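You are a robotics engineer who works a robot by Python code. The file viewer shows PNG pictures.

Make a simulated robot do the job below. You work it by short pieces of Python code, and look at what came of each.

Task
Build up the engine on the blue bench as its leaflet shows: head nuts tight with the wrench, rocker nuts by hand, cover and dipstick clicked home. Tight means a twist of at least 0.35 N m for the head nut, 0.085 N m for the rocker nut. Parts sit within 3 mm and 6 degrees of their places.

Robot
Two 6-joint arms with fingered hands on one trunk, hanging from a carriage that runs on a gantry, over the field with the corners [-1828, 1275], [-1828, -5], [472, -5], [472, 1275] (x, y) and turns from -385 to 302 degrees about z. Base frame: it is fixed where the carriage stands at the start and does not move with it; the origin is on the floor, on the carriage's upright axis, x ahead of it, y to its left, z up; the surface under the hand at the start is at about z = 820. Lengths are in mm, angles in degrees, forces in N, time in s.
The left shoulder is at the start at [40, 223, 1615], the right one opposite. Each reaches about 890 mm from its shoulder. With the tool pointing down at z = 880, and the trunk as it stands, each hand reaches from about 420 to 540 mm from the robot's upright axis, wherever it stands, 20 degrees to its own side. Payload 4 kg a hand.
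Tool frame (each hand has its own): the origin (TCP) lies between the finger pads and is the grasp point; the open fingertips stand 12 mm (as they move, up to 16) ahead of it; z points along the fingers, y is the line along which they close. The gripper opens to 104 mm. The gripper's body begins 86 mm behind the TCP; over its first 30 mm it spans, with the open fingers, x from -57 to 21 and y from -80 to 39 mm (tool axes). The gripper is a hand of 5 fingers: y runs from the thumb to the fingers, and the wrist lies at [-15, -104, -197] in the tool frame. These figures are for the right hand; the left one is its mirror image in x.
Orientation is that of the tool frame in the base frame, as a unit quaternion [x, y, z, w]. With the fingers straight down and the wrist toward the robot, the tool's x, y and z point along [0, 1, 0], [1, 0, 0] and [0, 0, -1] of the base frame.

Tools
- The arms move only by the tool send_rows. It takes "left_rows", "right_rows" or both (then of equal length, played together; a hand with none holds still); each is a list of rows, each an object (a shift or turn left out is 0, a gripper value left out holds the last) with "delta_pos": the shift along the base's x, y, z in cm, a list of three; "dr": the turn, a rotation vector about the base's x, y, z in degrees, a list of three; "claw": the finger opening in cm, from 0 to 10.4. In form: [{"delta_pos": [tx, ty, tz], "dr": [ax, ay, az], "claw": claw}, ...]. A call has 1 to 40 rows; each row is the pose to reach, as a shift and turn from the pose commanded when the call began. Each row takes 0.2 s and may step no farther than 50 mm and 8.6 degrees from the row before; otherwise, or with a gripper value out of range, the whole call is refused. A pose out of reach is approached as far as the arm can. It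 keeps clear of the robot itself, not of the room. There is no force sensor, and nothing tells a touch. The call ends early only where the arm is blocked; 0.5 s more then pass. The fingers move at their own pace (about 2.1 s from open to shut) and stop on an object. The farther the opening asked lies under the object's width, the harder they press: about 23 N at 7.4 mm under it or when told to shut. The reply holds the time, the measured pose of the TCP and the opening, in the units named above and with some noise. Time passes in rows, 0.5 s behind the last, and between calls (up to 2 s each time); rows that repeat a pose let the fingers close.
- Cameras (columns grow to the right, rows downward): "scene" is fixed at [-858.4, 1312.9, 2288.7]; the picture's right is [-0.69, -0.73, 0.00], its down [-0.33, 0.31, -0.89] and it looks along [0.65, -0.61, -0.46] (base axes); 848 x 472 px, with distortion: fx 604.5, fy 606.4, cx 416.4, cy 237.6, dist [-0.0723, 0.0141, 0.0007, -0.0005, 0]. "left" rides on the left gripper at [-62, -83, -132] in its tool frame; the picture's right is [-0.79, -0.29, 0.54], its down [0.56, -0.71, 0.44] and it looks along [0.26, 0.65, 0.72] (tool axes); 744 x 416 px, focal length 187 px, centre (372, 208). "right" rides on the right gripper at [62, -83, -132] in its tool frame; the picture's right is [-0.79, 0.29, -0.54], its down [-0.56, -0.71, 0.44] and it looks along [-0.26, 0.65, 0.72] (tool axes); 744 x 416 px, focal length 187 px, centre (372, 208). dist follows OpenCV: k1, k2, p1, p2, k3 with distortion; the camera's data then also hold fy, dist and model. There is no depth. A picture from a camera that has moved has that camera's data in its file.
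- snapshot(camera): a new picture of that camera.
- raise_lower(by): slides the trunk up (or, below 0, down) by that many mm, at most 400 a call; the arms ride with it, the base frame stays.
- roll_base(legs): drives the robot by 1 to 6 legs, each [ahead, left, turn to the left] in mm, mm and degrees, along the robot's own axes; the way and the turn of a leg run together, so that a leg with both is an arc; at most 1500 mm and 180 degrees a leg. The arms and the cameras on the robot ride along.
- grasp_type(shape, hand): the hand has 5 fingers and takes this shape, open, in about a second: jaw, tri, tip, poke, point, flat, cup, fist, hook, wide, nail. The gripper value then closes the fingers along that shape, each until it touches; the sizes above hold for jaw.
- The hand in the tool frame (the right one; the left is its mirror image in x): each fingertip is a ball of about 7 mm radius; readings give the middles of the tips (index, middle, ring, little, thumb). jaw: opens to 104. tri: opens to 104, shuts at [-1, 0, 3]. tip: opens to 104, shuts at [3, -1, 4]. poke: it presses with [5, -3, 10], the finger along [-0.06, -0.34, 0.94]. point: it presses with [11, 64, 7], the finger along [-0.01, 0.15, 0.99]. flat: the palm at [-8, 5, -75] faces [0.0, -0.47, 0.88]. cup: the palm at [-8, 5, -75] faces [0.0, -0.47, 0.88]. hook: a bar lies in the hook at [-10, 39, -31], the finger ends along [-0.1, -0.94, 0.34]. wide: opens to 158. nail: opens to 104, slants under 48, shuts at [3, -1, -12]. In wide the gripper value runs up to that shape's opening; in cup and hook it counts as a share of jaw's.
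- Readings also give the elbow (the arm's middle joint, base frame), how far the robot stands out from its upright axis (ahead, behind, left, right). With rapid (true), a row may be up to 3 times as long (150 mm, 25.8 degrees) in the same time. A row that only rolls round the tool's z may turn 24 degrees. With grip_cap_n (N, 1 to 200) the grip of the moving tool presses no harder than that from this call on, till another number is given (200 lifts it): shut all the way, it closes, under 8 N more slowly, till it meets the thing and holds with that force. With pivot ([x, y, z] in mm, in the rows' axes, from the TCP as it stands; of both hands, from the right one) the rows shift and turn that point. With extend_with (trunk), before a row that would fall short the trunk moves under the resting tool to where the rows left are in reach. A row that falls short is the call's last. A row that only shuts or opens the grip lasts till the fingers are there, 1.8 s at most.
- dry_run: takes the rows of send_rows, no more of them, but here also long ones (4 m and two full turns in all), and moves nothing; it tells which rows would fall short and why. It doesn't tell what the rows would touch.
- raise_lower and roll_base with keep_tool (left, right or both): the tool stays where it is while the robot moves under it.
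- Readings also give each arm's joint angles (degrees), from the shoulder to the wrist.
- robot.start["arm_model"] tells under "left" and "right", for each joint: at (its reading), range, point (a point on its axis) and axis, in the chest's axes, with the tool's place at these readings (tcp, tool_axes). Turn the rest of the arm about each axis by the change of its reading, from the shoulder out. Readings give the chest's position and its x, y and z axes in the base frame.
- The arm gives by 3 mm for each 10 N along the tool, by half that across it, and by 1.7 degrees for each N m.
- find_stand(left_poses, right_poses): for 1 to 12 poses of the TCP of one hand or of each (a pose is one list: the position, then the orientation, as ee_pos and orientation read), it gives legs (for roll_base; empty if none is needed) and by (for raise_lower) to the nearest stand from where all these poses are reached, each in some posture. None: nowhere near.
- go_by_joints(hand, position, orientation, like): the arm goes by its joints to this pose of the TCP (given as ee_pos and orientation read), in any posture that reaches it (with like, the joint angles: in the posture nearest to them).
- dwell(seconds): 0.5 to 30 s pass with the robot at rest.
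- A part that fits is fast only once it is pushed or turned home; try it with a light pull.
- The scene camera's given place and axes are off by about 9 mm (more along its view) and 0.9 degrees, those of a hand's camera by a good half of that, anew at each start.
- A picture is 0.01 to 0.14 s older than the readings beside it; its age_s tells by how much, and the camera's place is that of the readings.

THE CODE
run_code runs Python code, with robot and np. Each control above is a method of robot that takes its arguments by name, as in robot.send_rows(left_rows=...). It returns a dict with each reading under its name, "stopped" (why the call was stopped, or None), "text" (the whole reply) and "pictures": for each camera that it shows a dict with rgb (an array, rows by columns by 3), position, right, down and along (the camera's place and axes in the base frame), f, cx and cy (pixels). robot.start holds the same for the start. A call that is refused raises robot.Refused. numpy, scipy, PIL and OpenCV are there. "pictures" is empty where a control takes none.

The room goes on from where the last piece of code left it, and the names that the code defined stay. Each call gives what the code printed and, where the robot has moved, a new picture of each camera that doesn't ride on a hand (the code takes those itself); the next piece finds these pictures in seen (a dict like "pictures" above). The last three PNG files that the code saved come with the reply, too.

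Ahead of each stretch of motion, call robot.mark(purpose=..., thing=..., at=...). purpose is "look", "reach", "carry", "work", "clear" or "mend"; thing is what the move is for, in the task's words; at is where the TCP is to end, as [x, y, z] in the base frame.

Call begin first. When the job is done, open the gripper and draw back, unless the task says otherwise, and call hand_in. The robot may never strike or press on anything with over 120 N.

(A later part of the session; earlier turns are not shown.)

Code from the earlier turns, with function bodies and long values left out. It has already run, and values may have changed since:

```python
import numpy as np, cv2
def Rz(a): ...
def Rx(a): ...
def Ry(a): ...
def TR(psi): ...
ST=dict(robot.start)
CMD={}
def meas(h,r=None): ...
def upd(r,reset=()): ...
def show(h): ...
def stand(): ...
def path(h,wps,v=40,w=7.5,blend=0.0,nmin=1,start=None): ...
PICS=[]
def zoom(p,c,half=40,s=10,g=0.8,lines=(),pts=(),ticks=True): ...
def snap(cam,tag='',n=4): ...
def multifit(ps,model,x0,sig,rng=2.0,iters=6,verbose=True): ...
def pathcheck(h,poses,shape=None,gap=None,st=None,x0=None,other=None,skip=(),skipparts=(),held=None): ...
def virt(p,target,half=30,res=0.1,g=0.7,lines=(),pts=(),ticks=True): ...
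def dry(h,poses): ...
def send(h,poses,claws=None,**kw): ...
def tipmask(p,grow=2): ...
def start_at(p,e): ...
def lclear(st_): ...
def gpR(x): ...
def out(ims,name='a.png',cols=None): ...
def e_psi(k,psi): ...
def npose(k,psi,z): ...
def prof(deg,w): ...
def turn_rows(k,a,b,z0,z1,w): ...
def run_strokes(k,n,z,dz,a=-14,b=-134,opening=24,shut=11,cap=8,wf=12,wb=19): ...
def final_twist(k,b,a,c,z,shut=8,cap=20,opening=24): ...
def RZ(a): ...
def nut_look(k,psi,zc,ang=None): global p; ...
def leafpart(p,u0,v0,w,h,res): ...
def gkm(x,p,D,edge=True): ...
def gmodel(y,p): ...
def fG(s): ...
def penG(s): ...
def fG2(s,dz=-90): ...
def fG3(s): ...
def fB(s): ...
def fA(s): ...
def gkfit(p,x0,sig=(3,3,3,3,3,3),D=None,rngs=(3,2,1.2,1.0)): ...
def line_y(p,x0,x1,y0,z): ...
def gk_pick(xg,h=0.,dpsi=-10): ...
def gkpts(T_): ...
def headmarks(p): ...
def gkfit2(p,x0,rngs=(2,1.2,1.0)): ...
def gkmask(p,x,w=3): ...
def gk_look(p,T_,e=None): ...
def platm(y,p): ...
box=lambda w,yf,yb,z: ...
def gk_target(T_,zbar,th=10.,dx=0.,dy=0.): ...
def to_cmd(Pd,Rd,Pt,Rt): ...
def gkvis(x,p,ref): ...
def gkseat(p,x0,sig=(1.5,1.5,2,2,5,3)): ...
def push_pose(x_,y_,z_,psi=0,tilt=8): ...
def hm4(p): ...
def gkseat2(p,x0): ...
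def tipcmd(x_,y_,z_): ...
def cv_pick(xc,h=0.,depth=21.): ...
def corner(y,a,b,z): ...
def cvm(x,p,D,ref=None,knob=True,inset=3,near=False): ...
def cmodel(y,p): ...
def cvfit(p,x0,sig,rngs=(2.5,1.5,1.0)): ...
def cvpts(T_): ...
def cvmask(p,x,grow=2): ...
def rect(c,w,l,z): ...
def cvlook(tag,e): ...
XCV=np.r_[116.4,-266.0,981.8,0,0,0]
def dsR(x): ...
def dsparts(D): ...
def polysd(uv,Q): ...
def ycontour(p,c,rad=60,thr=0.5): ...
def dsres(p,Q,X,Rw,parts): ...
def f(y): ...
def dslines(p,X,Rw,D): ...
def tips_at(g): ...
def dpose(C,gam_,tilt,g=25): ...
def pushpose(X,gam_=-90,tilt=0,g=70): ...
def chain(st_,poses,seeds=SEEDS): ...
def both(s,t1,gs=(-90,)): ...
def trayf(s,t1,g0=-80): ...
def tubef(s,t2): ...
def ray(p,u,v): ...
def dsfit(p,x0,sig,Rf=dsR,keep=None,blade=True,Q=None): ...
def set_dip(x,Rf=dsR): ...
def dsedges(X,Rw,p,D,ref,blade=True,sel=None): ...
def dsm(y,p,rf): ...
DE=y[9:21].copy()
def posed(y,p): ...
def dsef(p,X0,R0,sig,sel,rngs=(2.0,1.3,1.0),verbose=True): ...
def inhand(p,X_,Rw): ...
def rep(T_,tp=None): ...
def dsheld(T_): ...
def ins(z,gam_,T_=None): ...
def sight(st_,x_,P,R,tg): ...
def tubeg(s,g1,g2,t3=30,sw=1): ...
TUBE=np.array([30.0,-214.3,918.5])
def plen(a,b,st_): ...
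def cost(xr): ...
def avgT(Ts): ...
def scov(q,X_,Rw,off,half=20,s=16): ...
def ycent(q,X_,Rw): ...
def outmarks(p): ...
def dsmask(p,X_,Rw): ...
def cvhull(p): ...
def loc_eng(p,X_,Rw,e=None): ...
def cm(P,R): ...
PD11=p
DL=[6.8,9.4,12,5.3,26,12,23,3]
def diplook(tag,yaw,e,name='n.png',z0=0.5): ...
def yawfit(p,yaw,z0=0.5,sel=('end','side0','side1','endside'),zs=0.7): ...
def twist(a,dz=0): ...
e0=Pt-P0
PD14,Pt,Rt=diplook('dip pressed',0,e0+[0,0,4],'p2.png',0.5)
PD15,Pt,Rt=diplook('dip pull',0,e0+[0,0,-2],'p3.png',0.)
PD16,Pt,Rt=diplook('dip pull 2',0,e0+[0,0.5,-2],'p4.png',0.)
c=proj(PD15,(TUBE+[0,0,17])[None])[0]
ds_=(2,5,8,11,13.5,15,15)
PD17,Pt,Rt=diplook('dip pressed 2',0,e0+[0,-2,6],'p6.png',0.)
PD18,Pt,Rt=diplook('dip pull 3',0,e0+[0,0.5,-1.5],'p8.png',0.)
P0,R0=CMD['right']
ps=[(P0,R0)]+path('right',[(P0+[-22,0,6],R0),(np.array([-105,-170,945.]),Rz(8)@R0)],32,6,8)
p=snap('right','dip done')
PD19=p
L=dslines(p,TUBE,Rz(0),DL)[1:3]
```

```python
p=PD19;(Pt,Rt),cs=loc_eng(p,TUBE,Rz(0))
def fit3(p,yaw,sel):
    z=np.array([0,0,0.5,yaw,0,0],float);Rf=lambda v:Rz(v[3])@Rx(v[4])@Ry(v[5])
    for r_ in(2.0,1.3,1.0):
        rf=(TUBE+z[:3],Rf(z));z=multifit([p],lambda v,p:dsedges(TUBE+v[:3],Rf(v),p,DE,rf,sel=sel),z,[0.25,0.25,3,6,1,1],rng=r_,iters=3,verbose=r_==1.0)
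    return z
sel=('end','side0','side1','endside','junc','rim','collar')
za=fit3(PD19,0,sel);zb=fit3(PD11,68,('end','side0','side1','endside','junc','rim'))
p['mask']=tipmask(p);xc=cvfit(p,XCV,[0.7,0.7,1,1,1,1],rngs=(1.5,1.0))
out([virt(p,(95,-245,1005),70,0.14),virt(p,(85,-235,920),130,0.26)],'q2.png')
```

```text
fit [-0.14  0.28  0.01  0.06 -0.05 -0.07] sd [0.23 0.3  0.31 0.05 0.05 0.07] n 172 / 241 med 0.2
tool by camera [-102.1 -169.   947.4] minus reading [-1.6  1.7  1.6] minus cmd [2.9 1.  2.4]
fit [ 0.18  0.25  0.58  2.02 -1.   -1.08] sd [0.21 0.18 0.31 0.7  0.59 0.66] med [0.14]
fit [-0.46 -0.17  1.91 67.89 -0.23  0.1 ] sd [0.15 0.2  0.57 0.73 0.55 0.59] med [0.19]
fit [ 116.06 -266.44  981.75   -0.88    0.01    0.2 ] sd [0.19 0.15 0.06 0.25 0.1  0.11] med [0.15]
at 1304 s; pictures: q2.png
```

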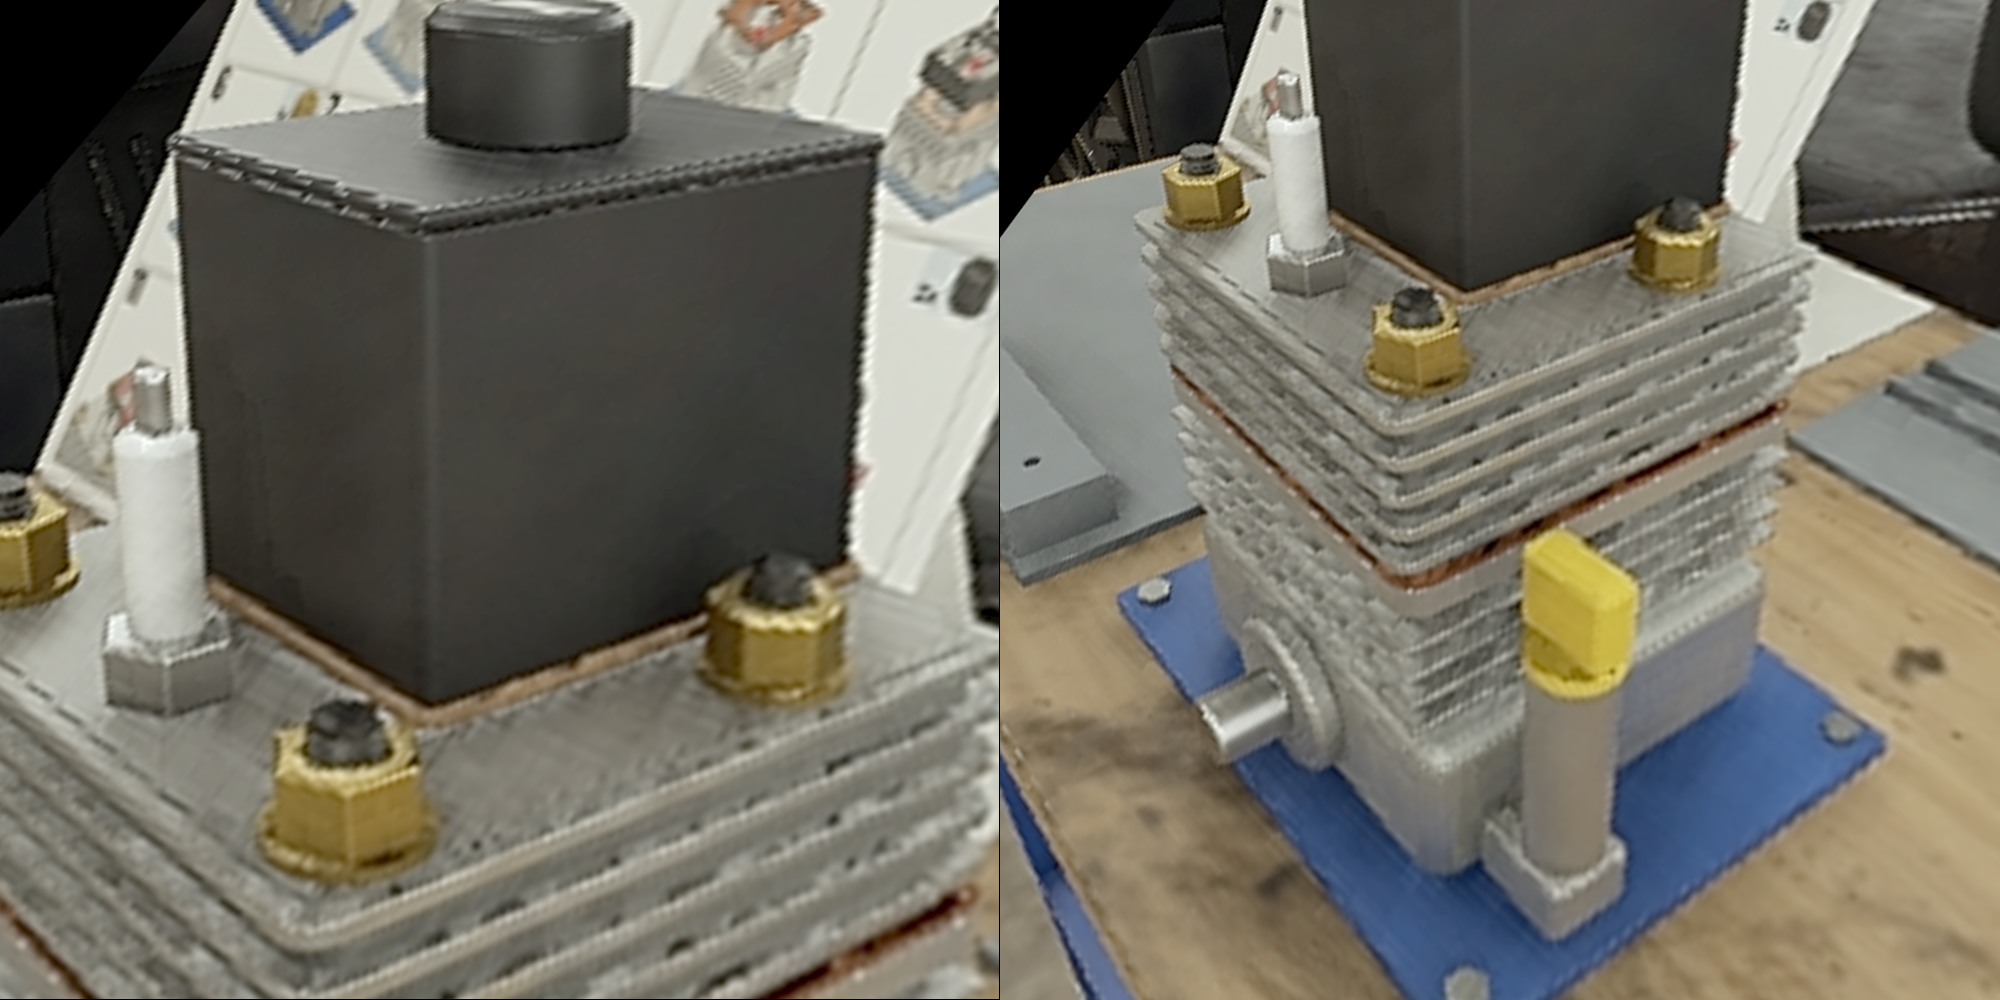

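View /workdir/runs/start0/q2.png

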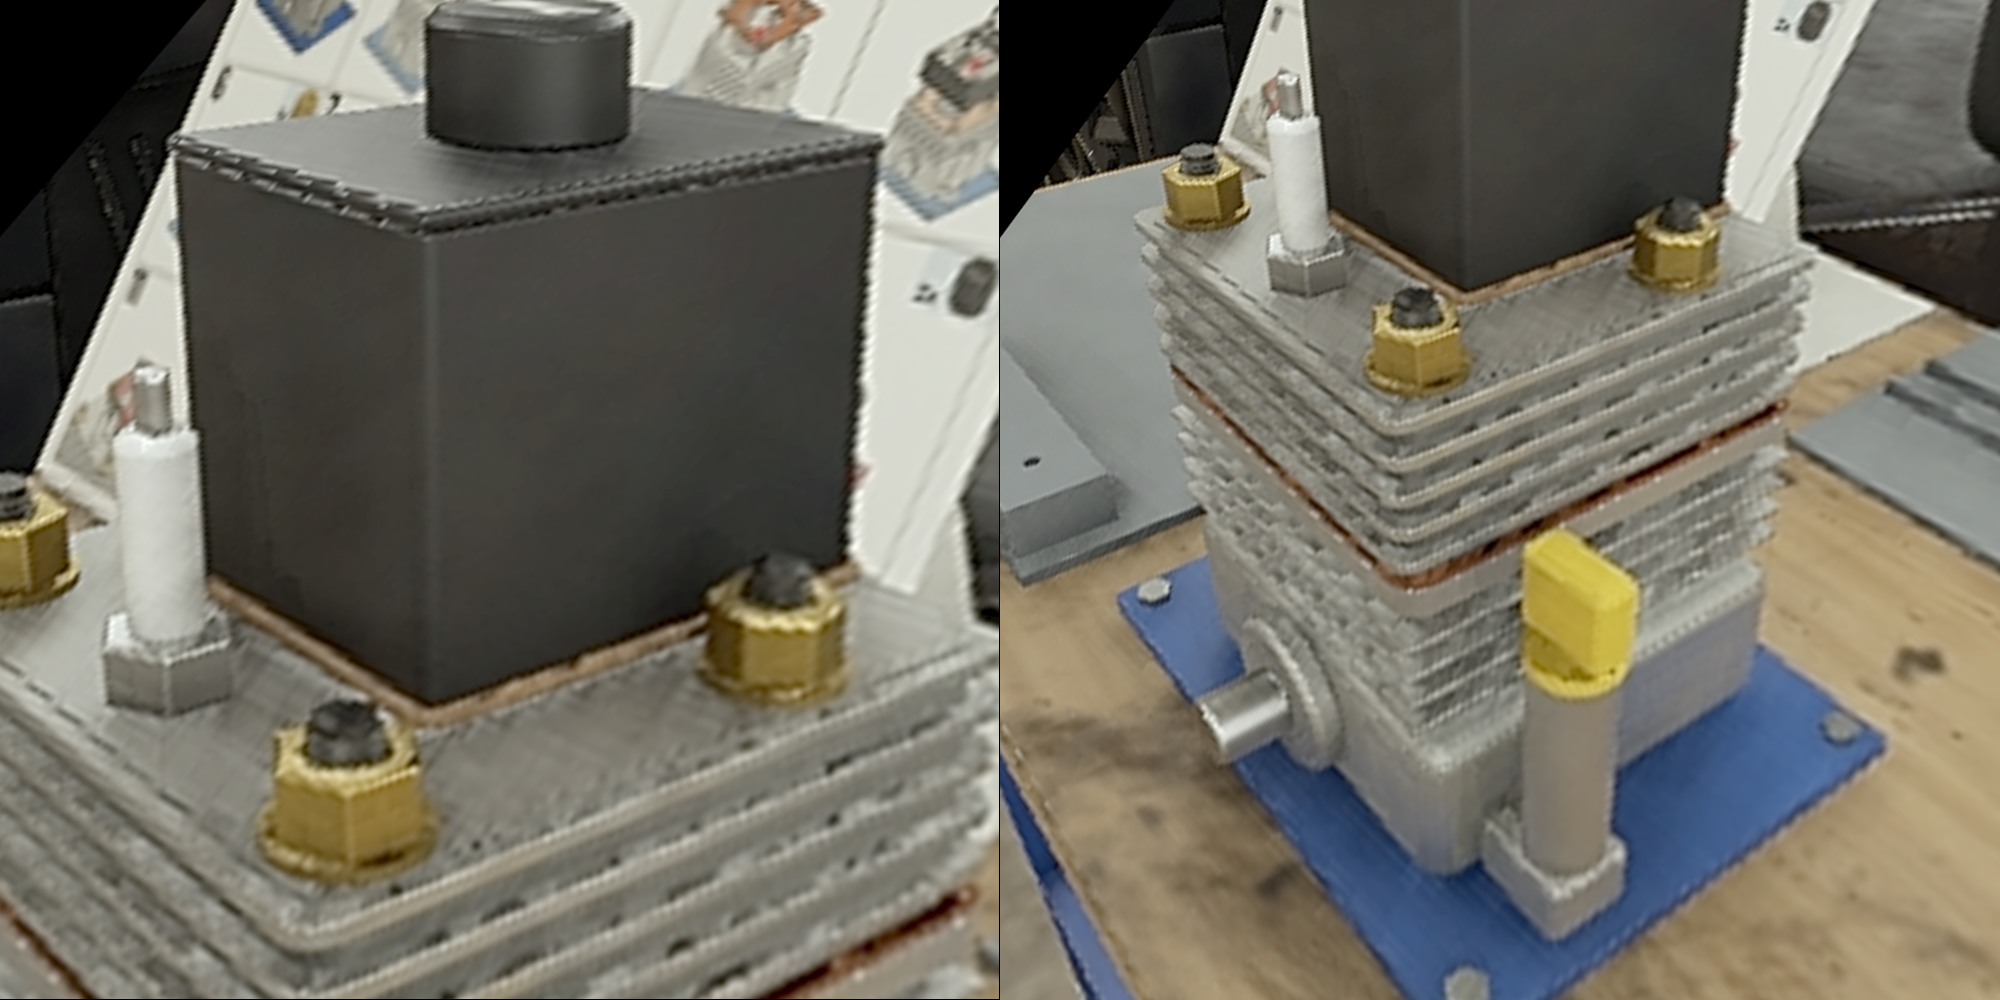

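```python
P0,R0=CMD['right'];g=(P0+[-15,100,85],R0)
robot.mark(purpose='clear',thing='engine',at=[float(v) for v in g[0]])
ps=path('right',[g],36,6);c=pathcheck('right',ps,'tip',100);print(c,dry('right',ps),lclear(stand()),ST['left_finger_gap'])
assert c['margin']>3 and c['clear'][0]>30
send('right',ps,[100]*len(ps));upd(robot.grasp_type(shape='jaw',hand='left'));show('right');print(ST['left_finger_gap'])
p=snap('right','final');pf=snap('scene','final scene',n=6)
out([p['rgb'],cv2.resize(pf['rgb'][215:472,400:848],None,fx=2.2,fy=2.2,interpolation=cv2.INTER_CUBIC),cv2.resize([q for q in PICS if q['cam']=='scene'][0]['rgb'][215:472,400:848],None,fx=2.2,fy=2.2,interpolation=cv2.INTER_CUBIC)],'q3.png',cols=2)
```

```text
{'margin': 3.0, 'clear': (118.1, 'dip', 'indextip', 0), 'jump': 37, 'n': 5, 'x': array([-43.4,  91.4,  95.8, 161. , -14.8, -40.4])} (False, "right hand would fall short: row 5 (row 5: the arm can't take that pose from this posture; short by 8.0 mm and 0.0 degrees; another posture of the arm reaches the last pose; with extend_with the robot looks for a place from which the rows are in reach)") (263.4, 'table', 'thumbtip') 0.0
Traceback (most recent call last):
  File "code766", line 4, in <module>
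    assert c['margin']>3 and c['clear'][0]>30
           ^^^^^^^^^^^^^^^^^^^^^^^^^^^^^^^^^^
AssertionError
at 1304 s; pictures: scene
```

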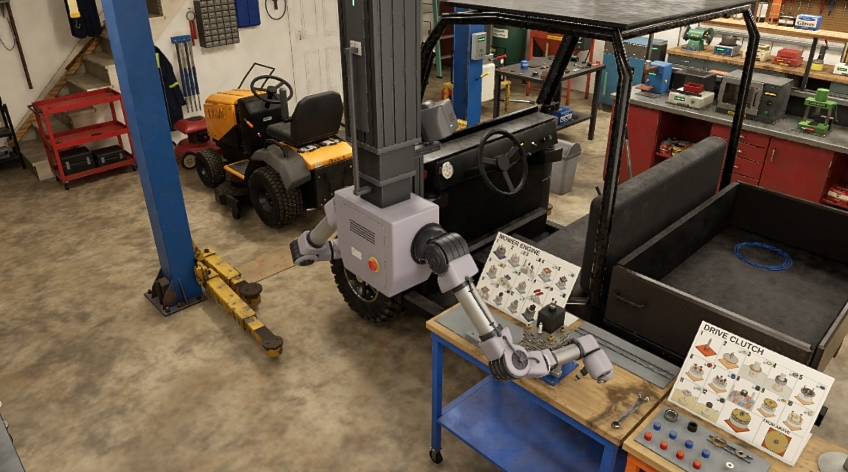

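View /workdir/runs/start0/q3.png

```text
The path /workdir/runs/start0/q3.png does not exist. Please provide a valid path.
```

```python
print(meas('left')[0])
g=(np.array([-70,-20,1000.]),TR(-120))
ps=path('right',[g],36,6);c=pathcheck('right',ps,'tip',100);print(c,dry('right',ps))
assert c['margin']>10 and c['clear'][0]>30
robot.mark(purpose='clear',thing='engine',at=[-70.,-20.,1000.])
send('right',ps,[100]*len(ps));upd(robot.grasp_type(shape='jaw',hand='left'));show('right');print(ST['left_finger_gap'])
p=snap('right','final');pf=snap('scene','final scene',n=6)
out([cv2.resize(pf['rgb'][215:472,400:848],None,fx=2.2,fy=2.2,interpolation=cv2.INTER_CUBIC),cv2.resize([q for q in PICS if q['cam']=='scene'][0]['rgb'][215:472,400:848],None,fx=2.2,fy=2.2,interpolation=cv2.INTER_CUBIC),p['rgb']],'q3.png',cols=2)
```

```text
[ 719.1 -184.3 1070.9]
{'margin': 20.4, 'clear': (113.0, 'dip', 'indextip', 1), 'jump': 14, 'n': 8, 'x': array([-38.8,  43.3, 123.6,  -0.2, -57. ,  63.1])} (True, 'every row is in reach')
right t 1306.7 P [-66.1 -20.6 999.6] err [ 3.9 -0.6 -0.4] rerr [0.2 0.2 0.3] psi -119.7 tilt 0.3 gap 101.3 q [-38.5  42.4 124.2  -0.2 -57.7  61.8]
94.1
at 1308 s; pictures: scene, q3.png
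```

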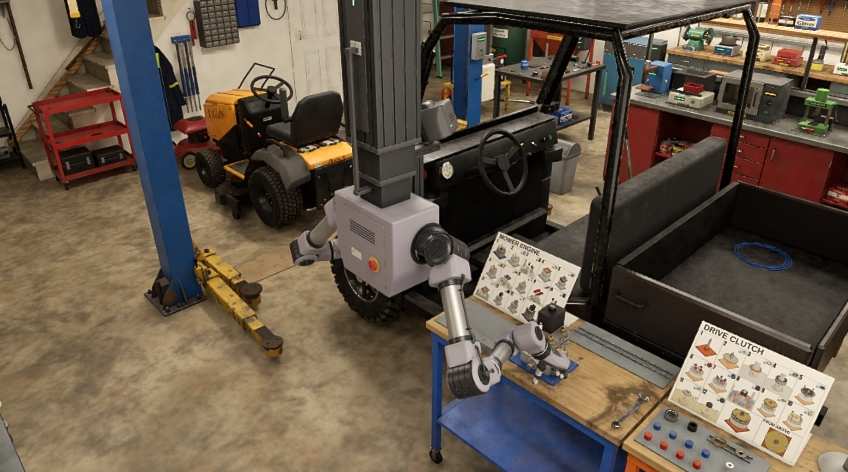

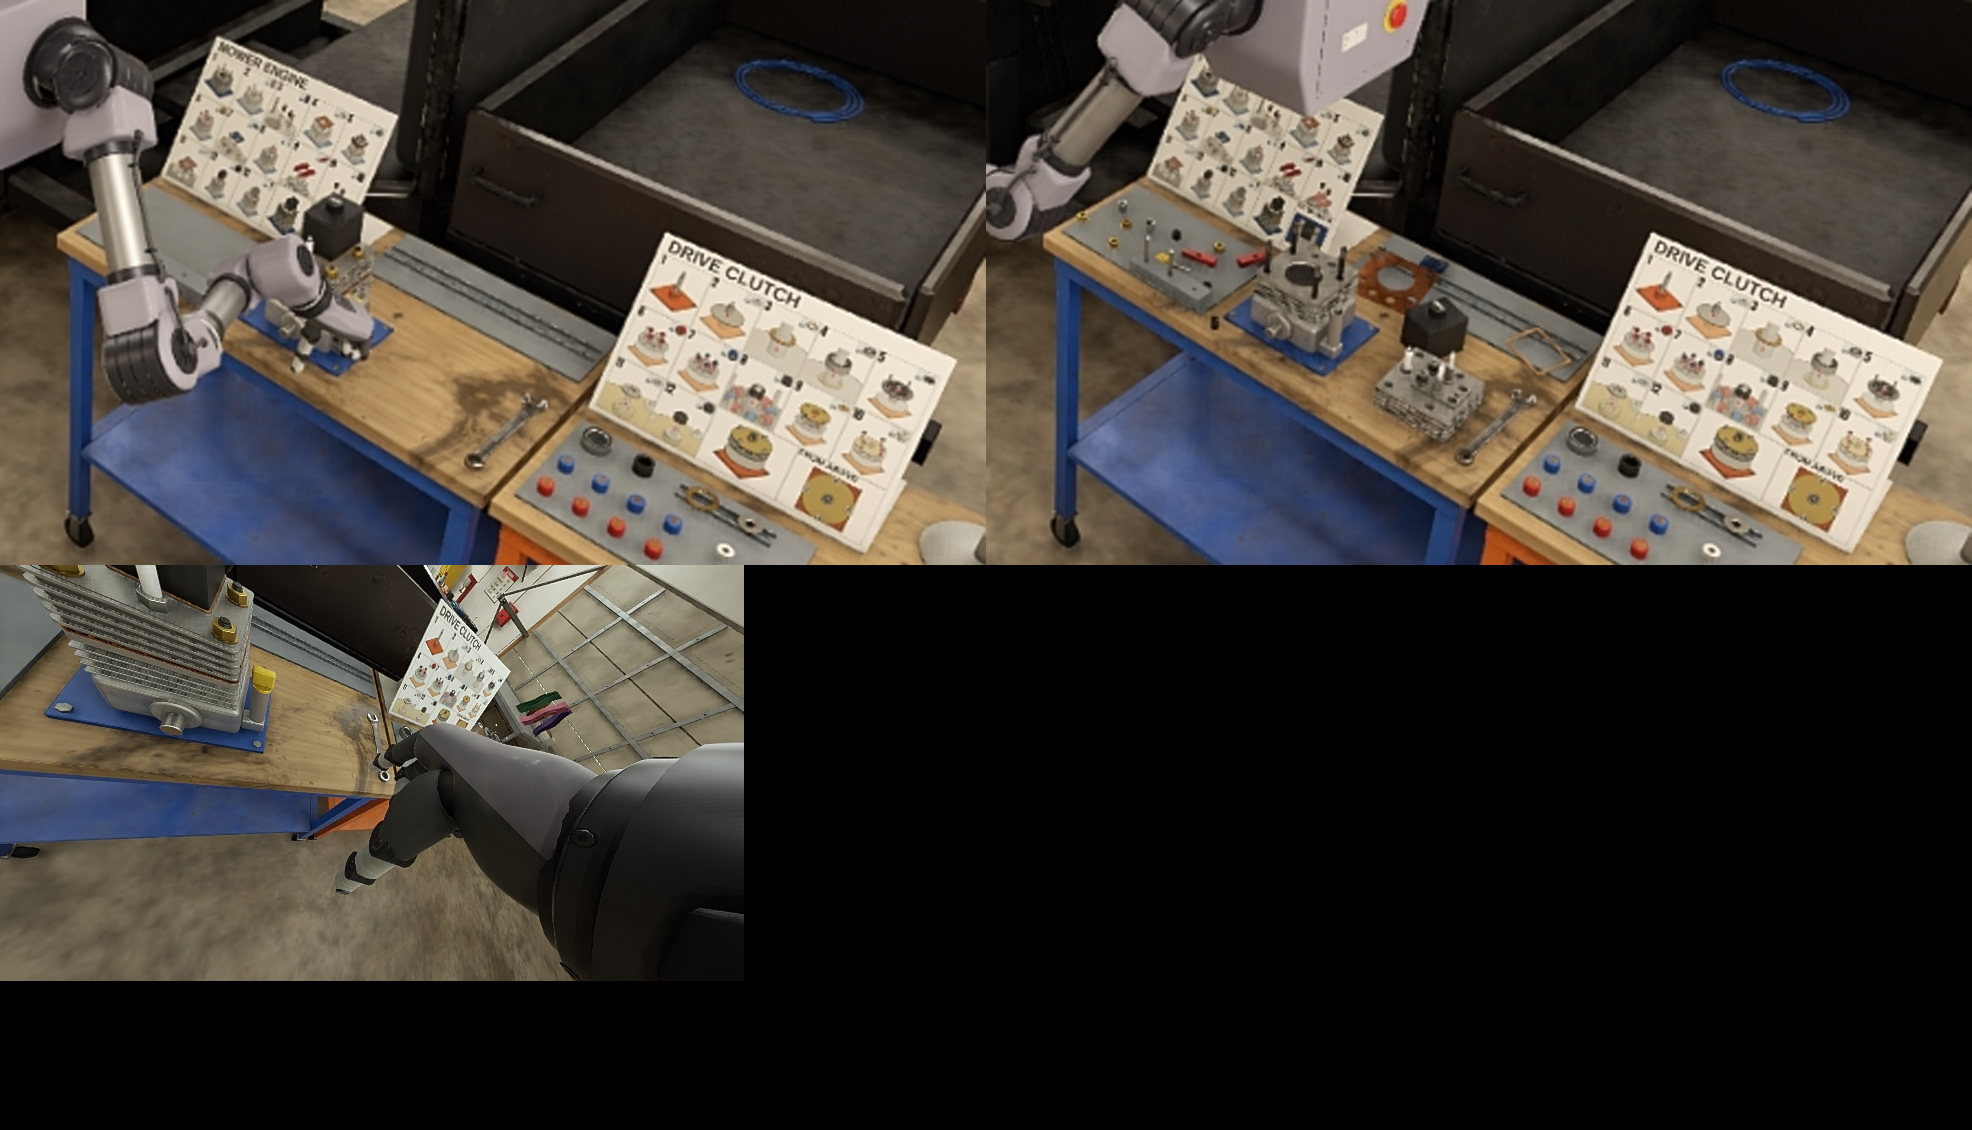

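Request:
hand_in()

```text
Handed in.
```

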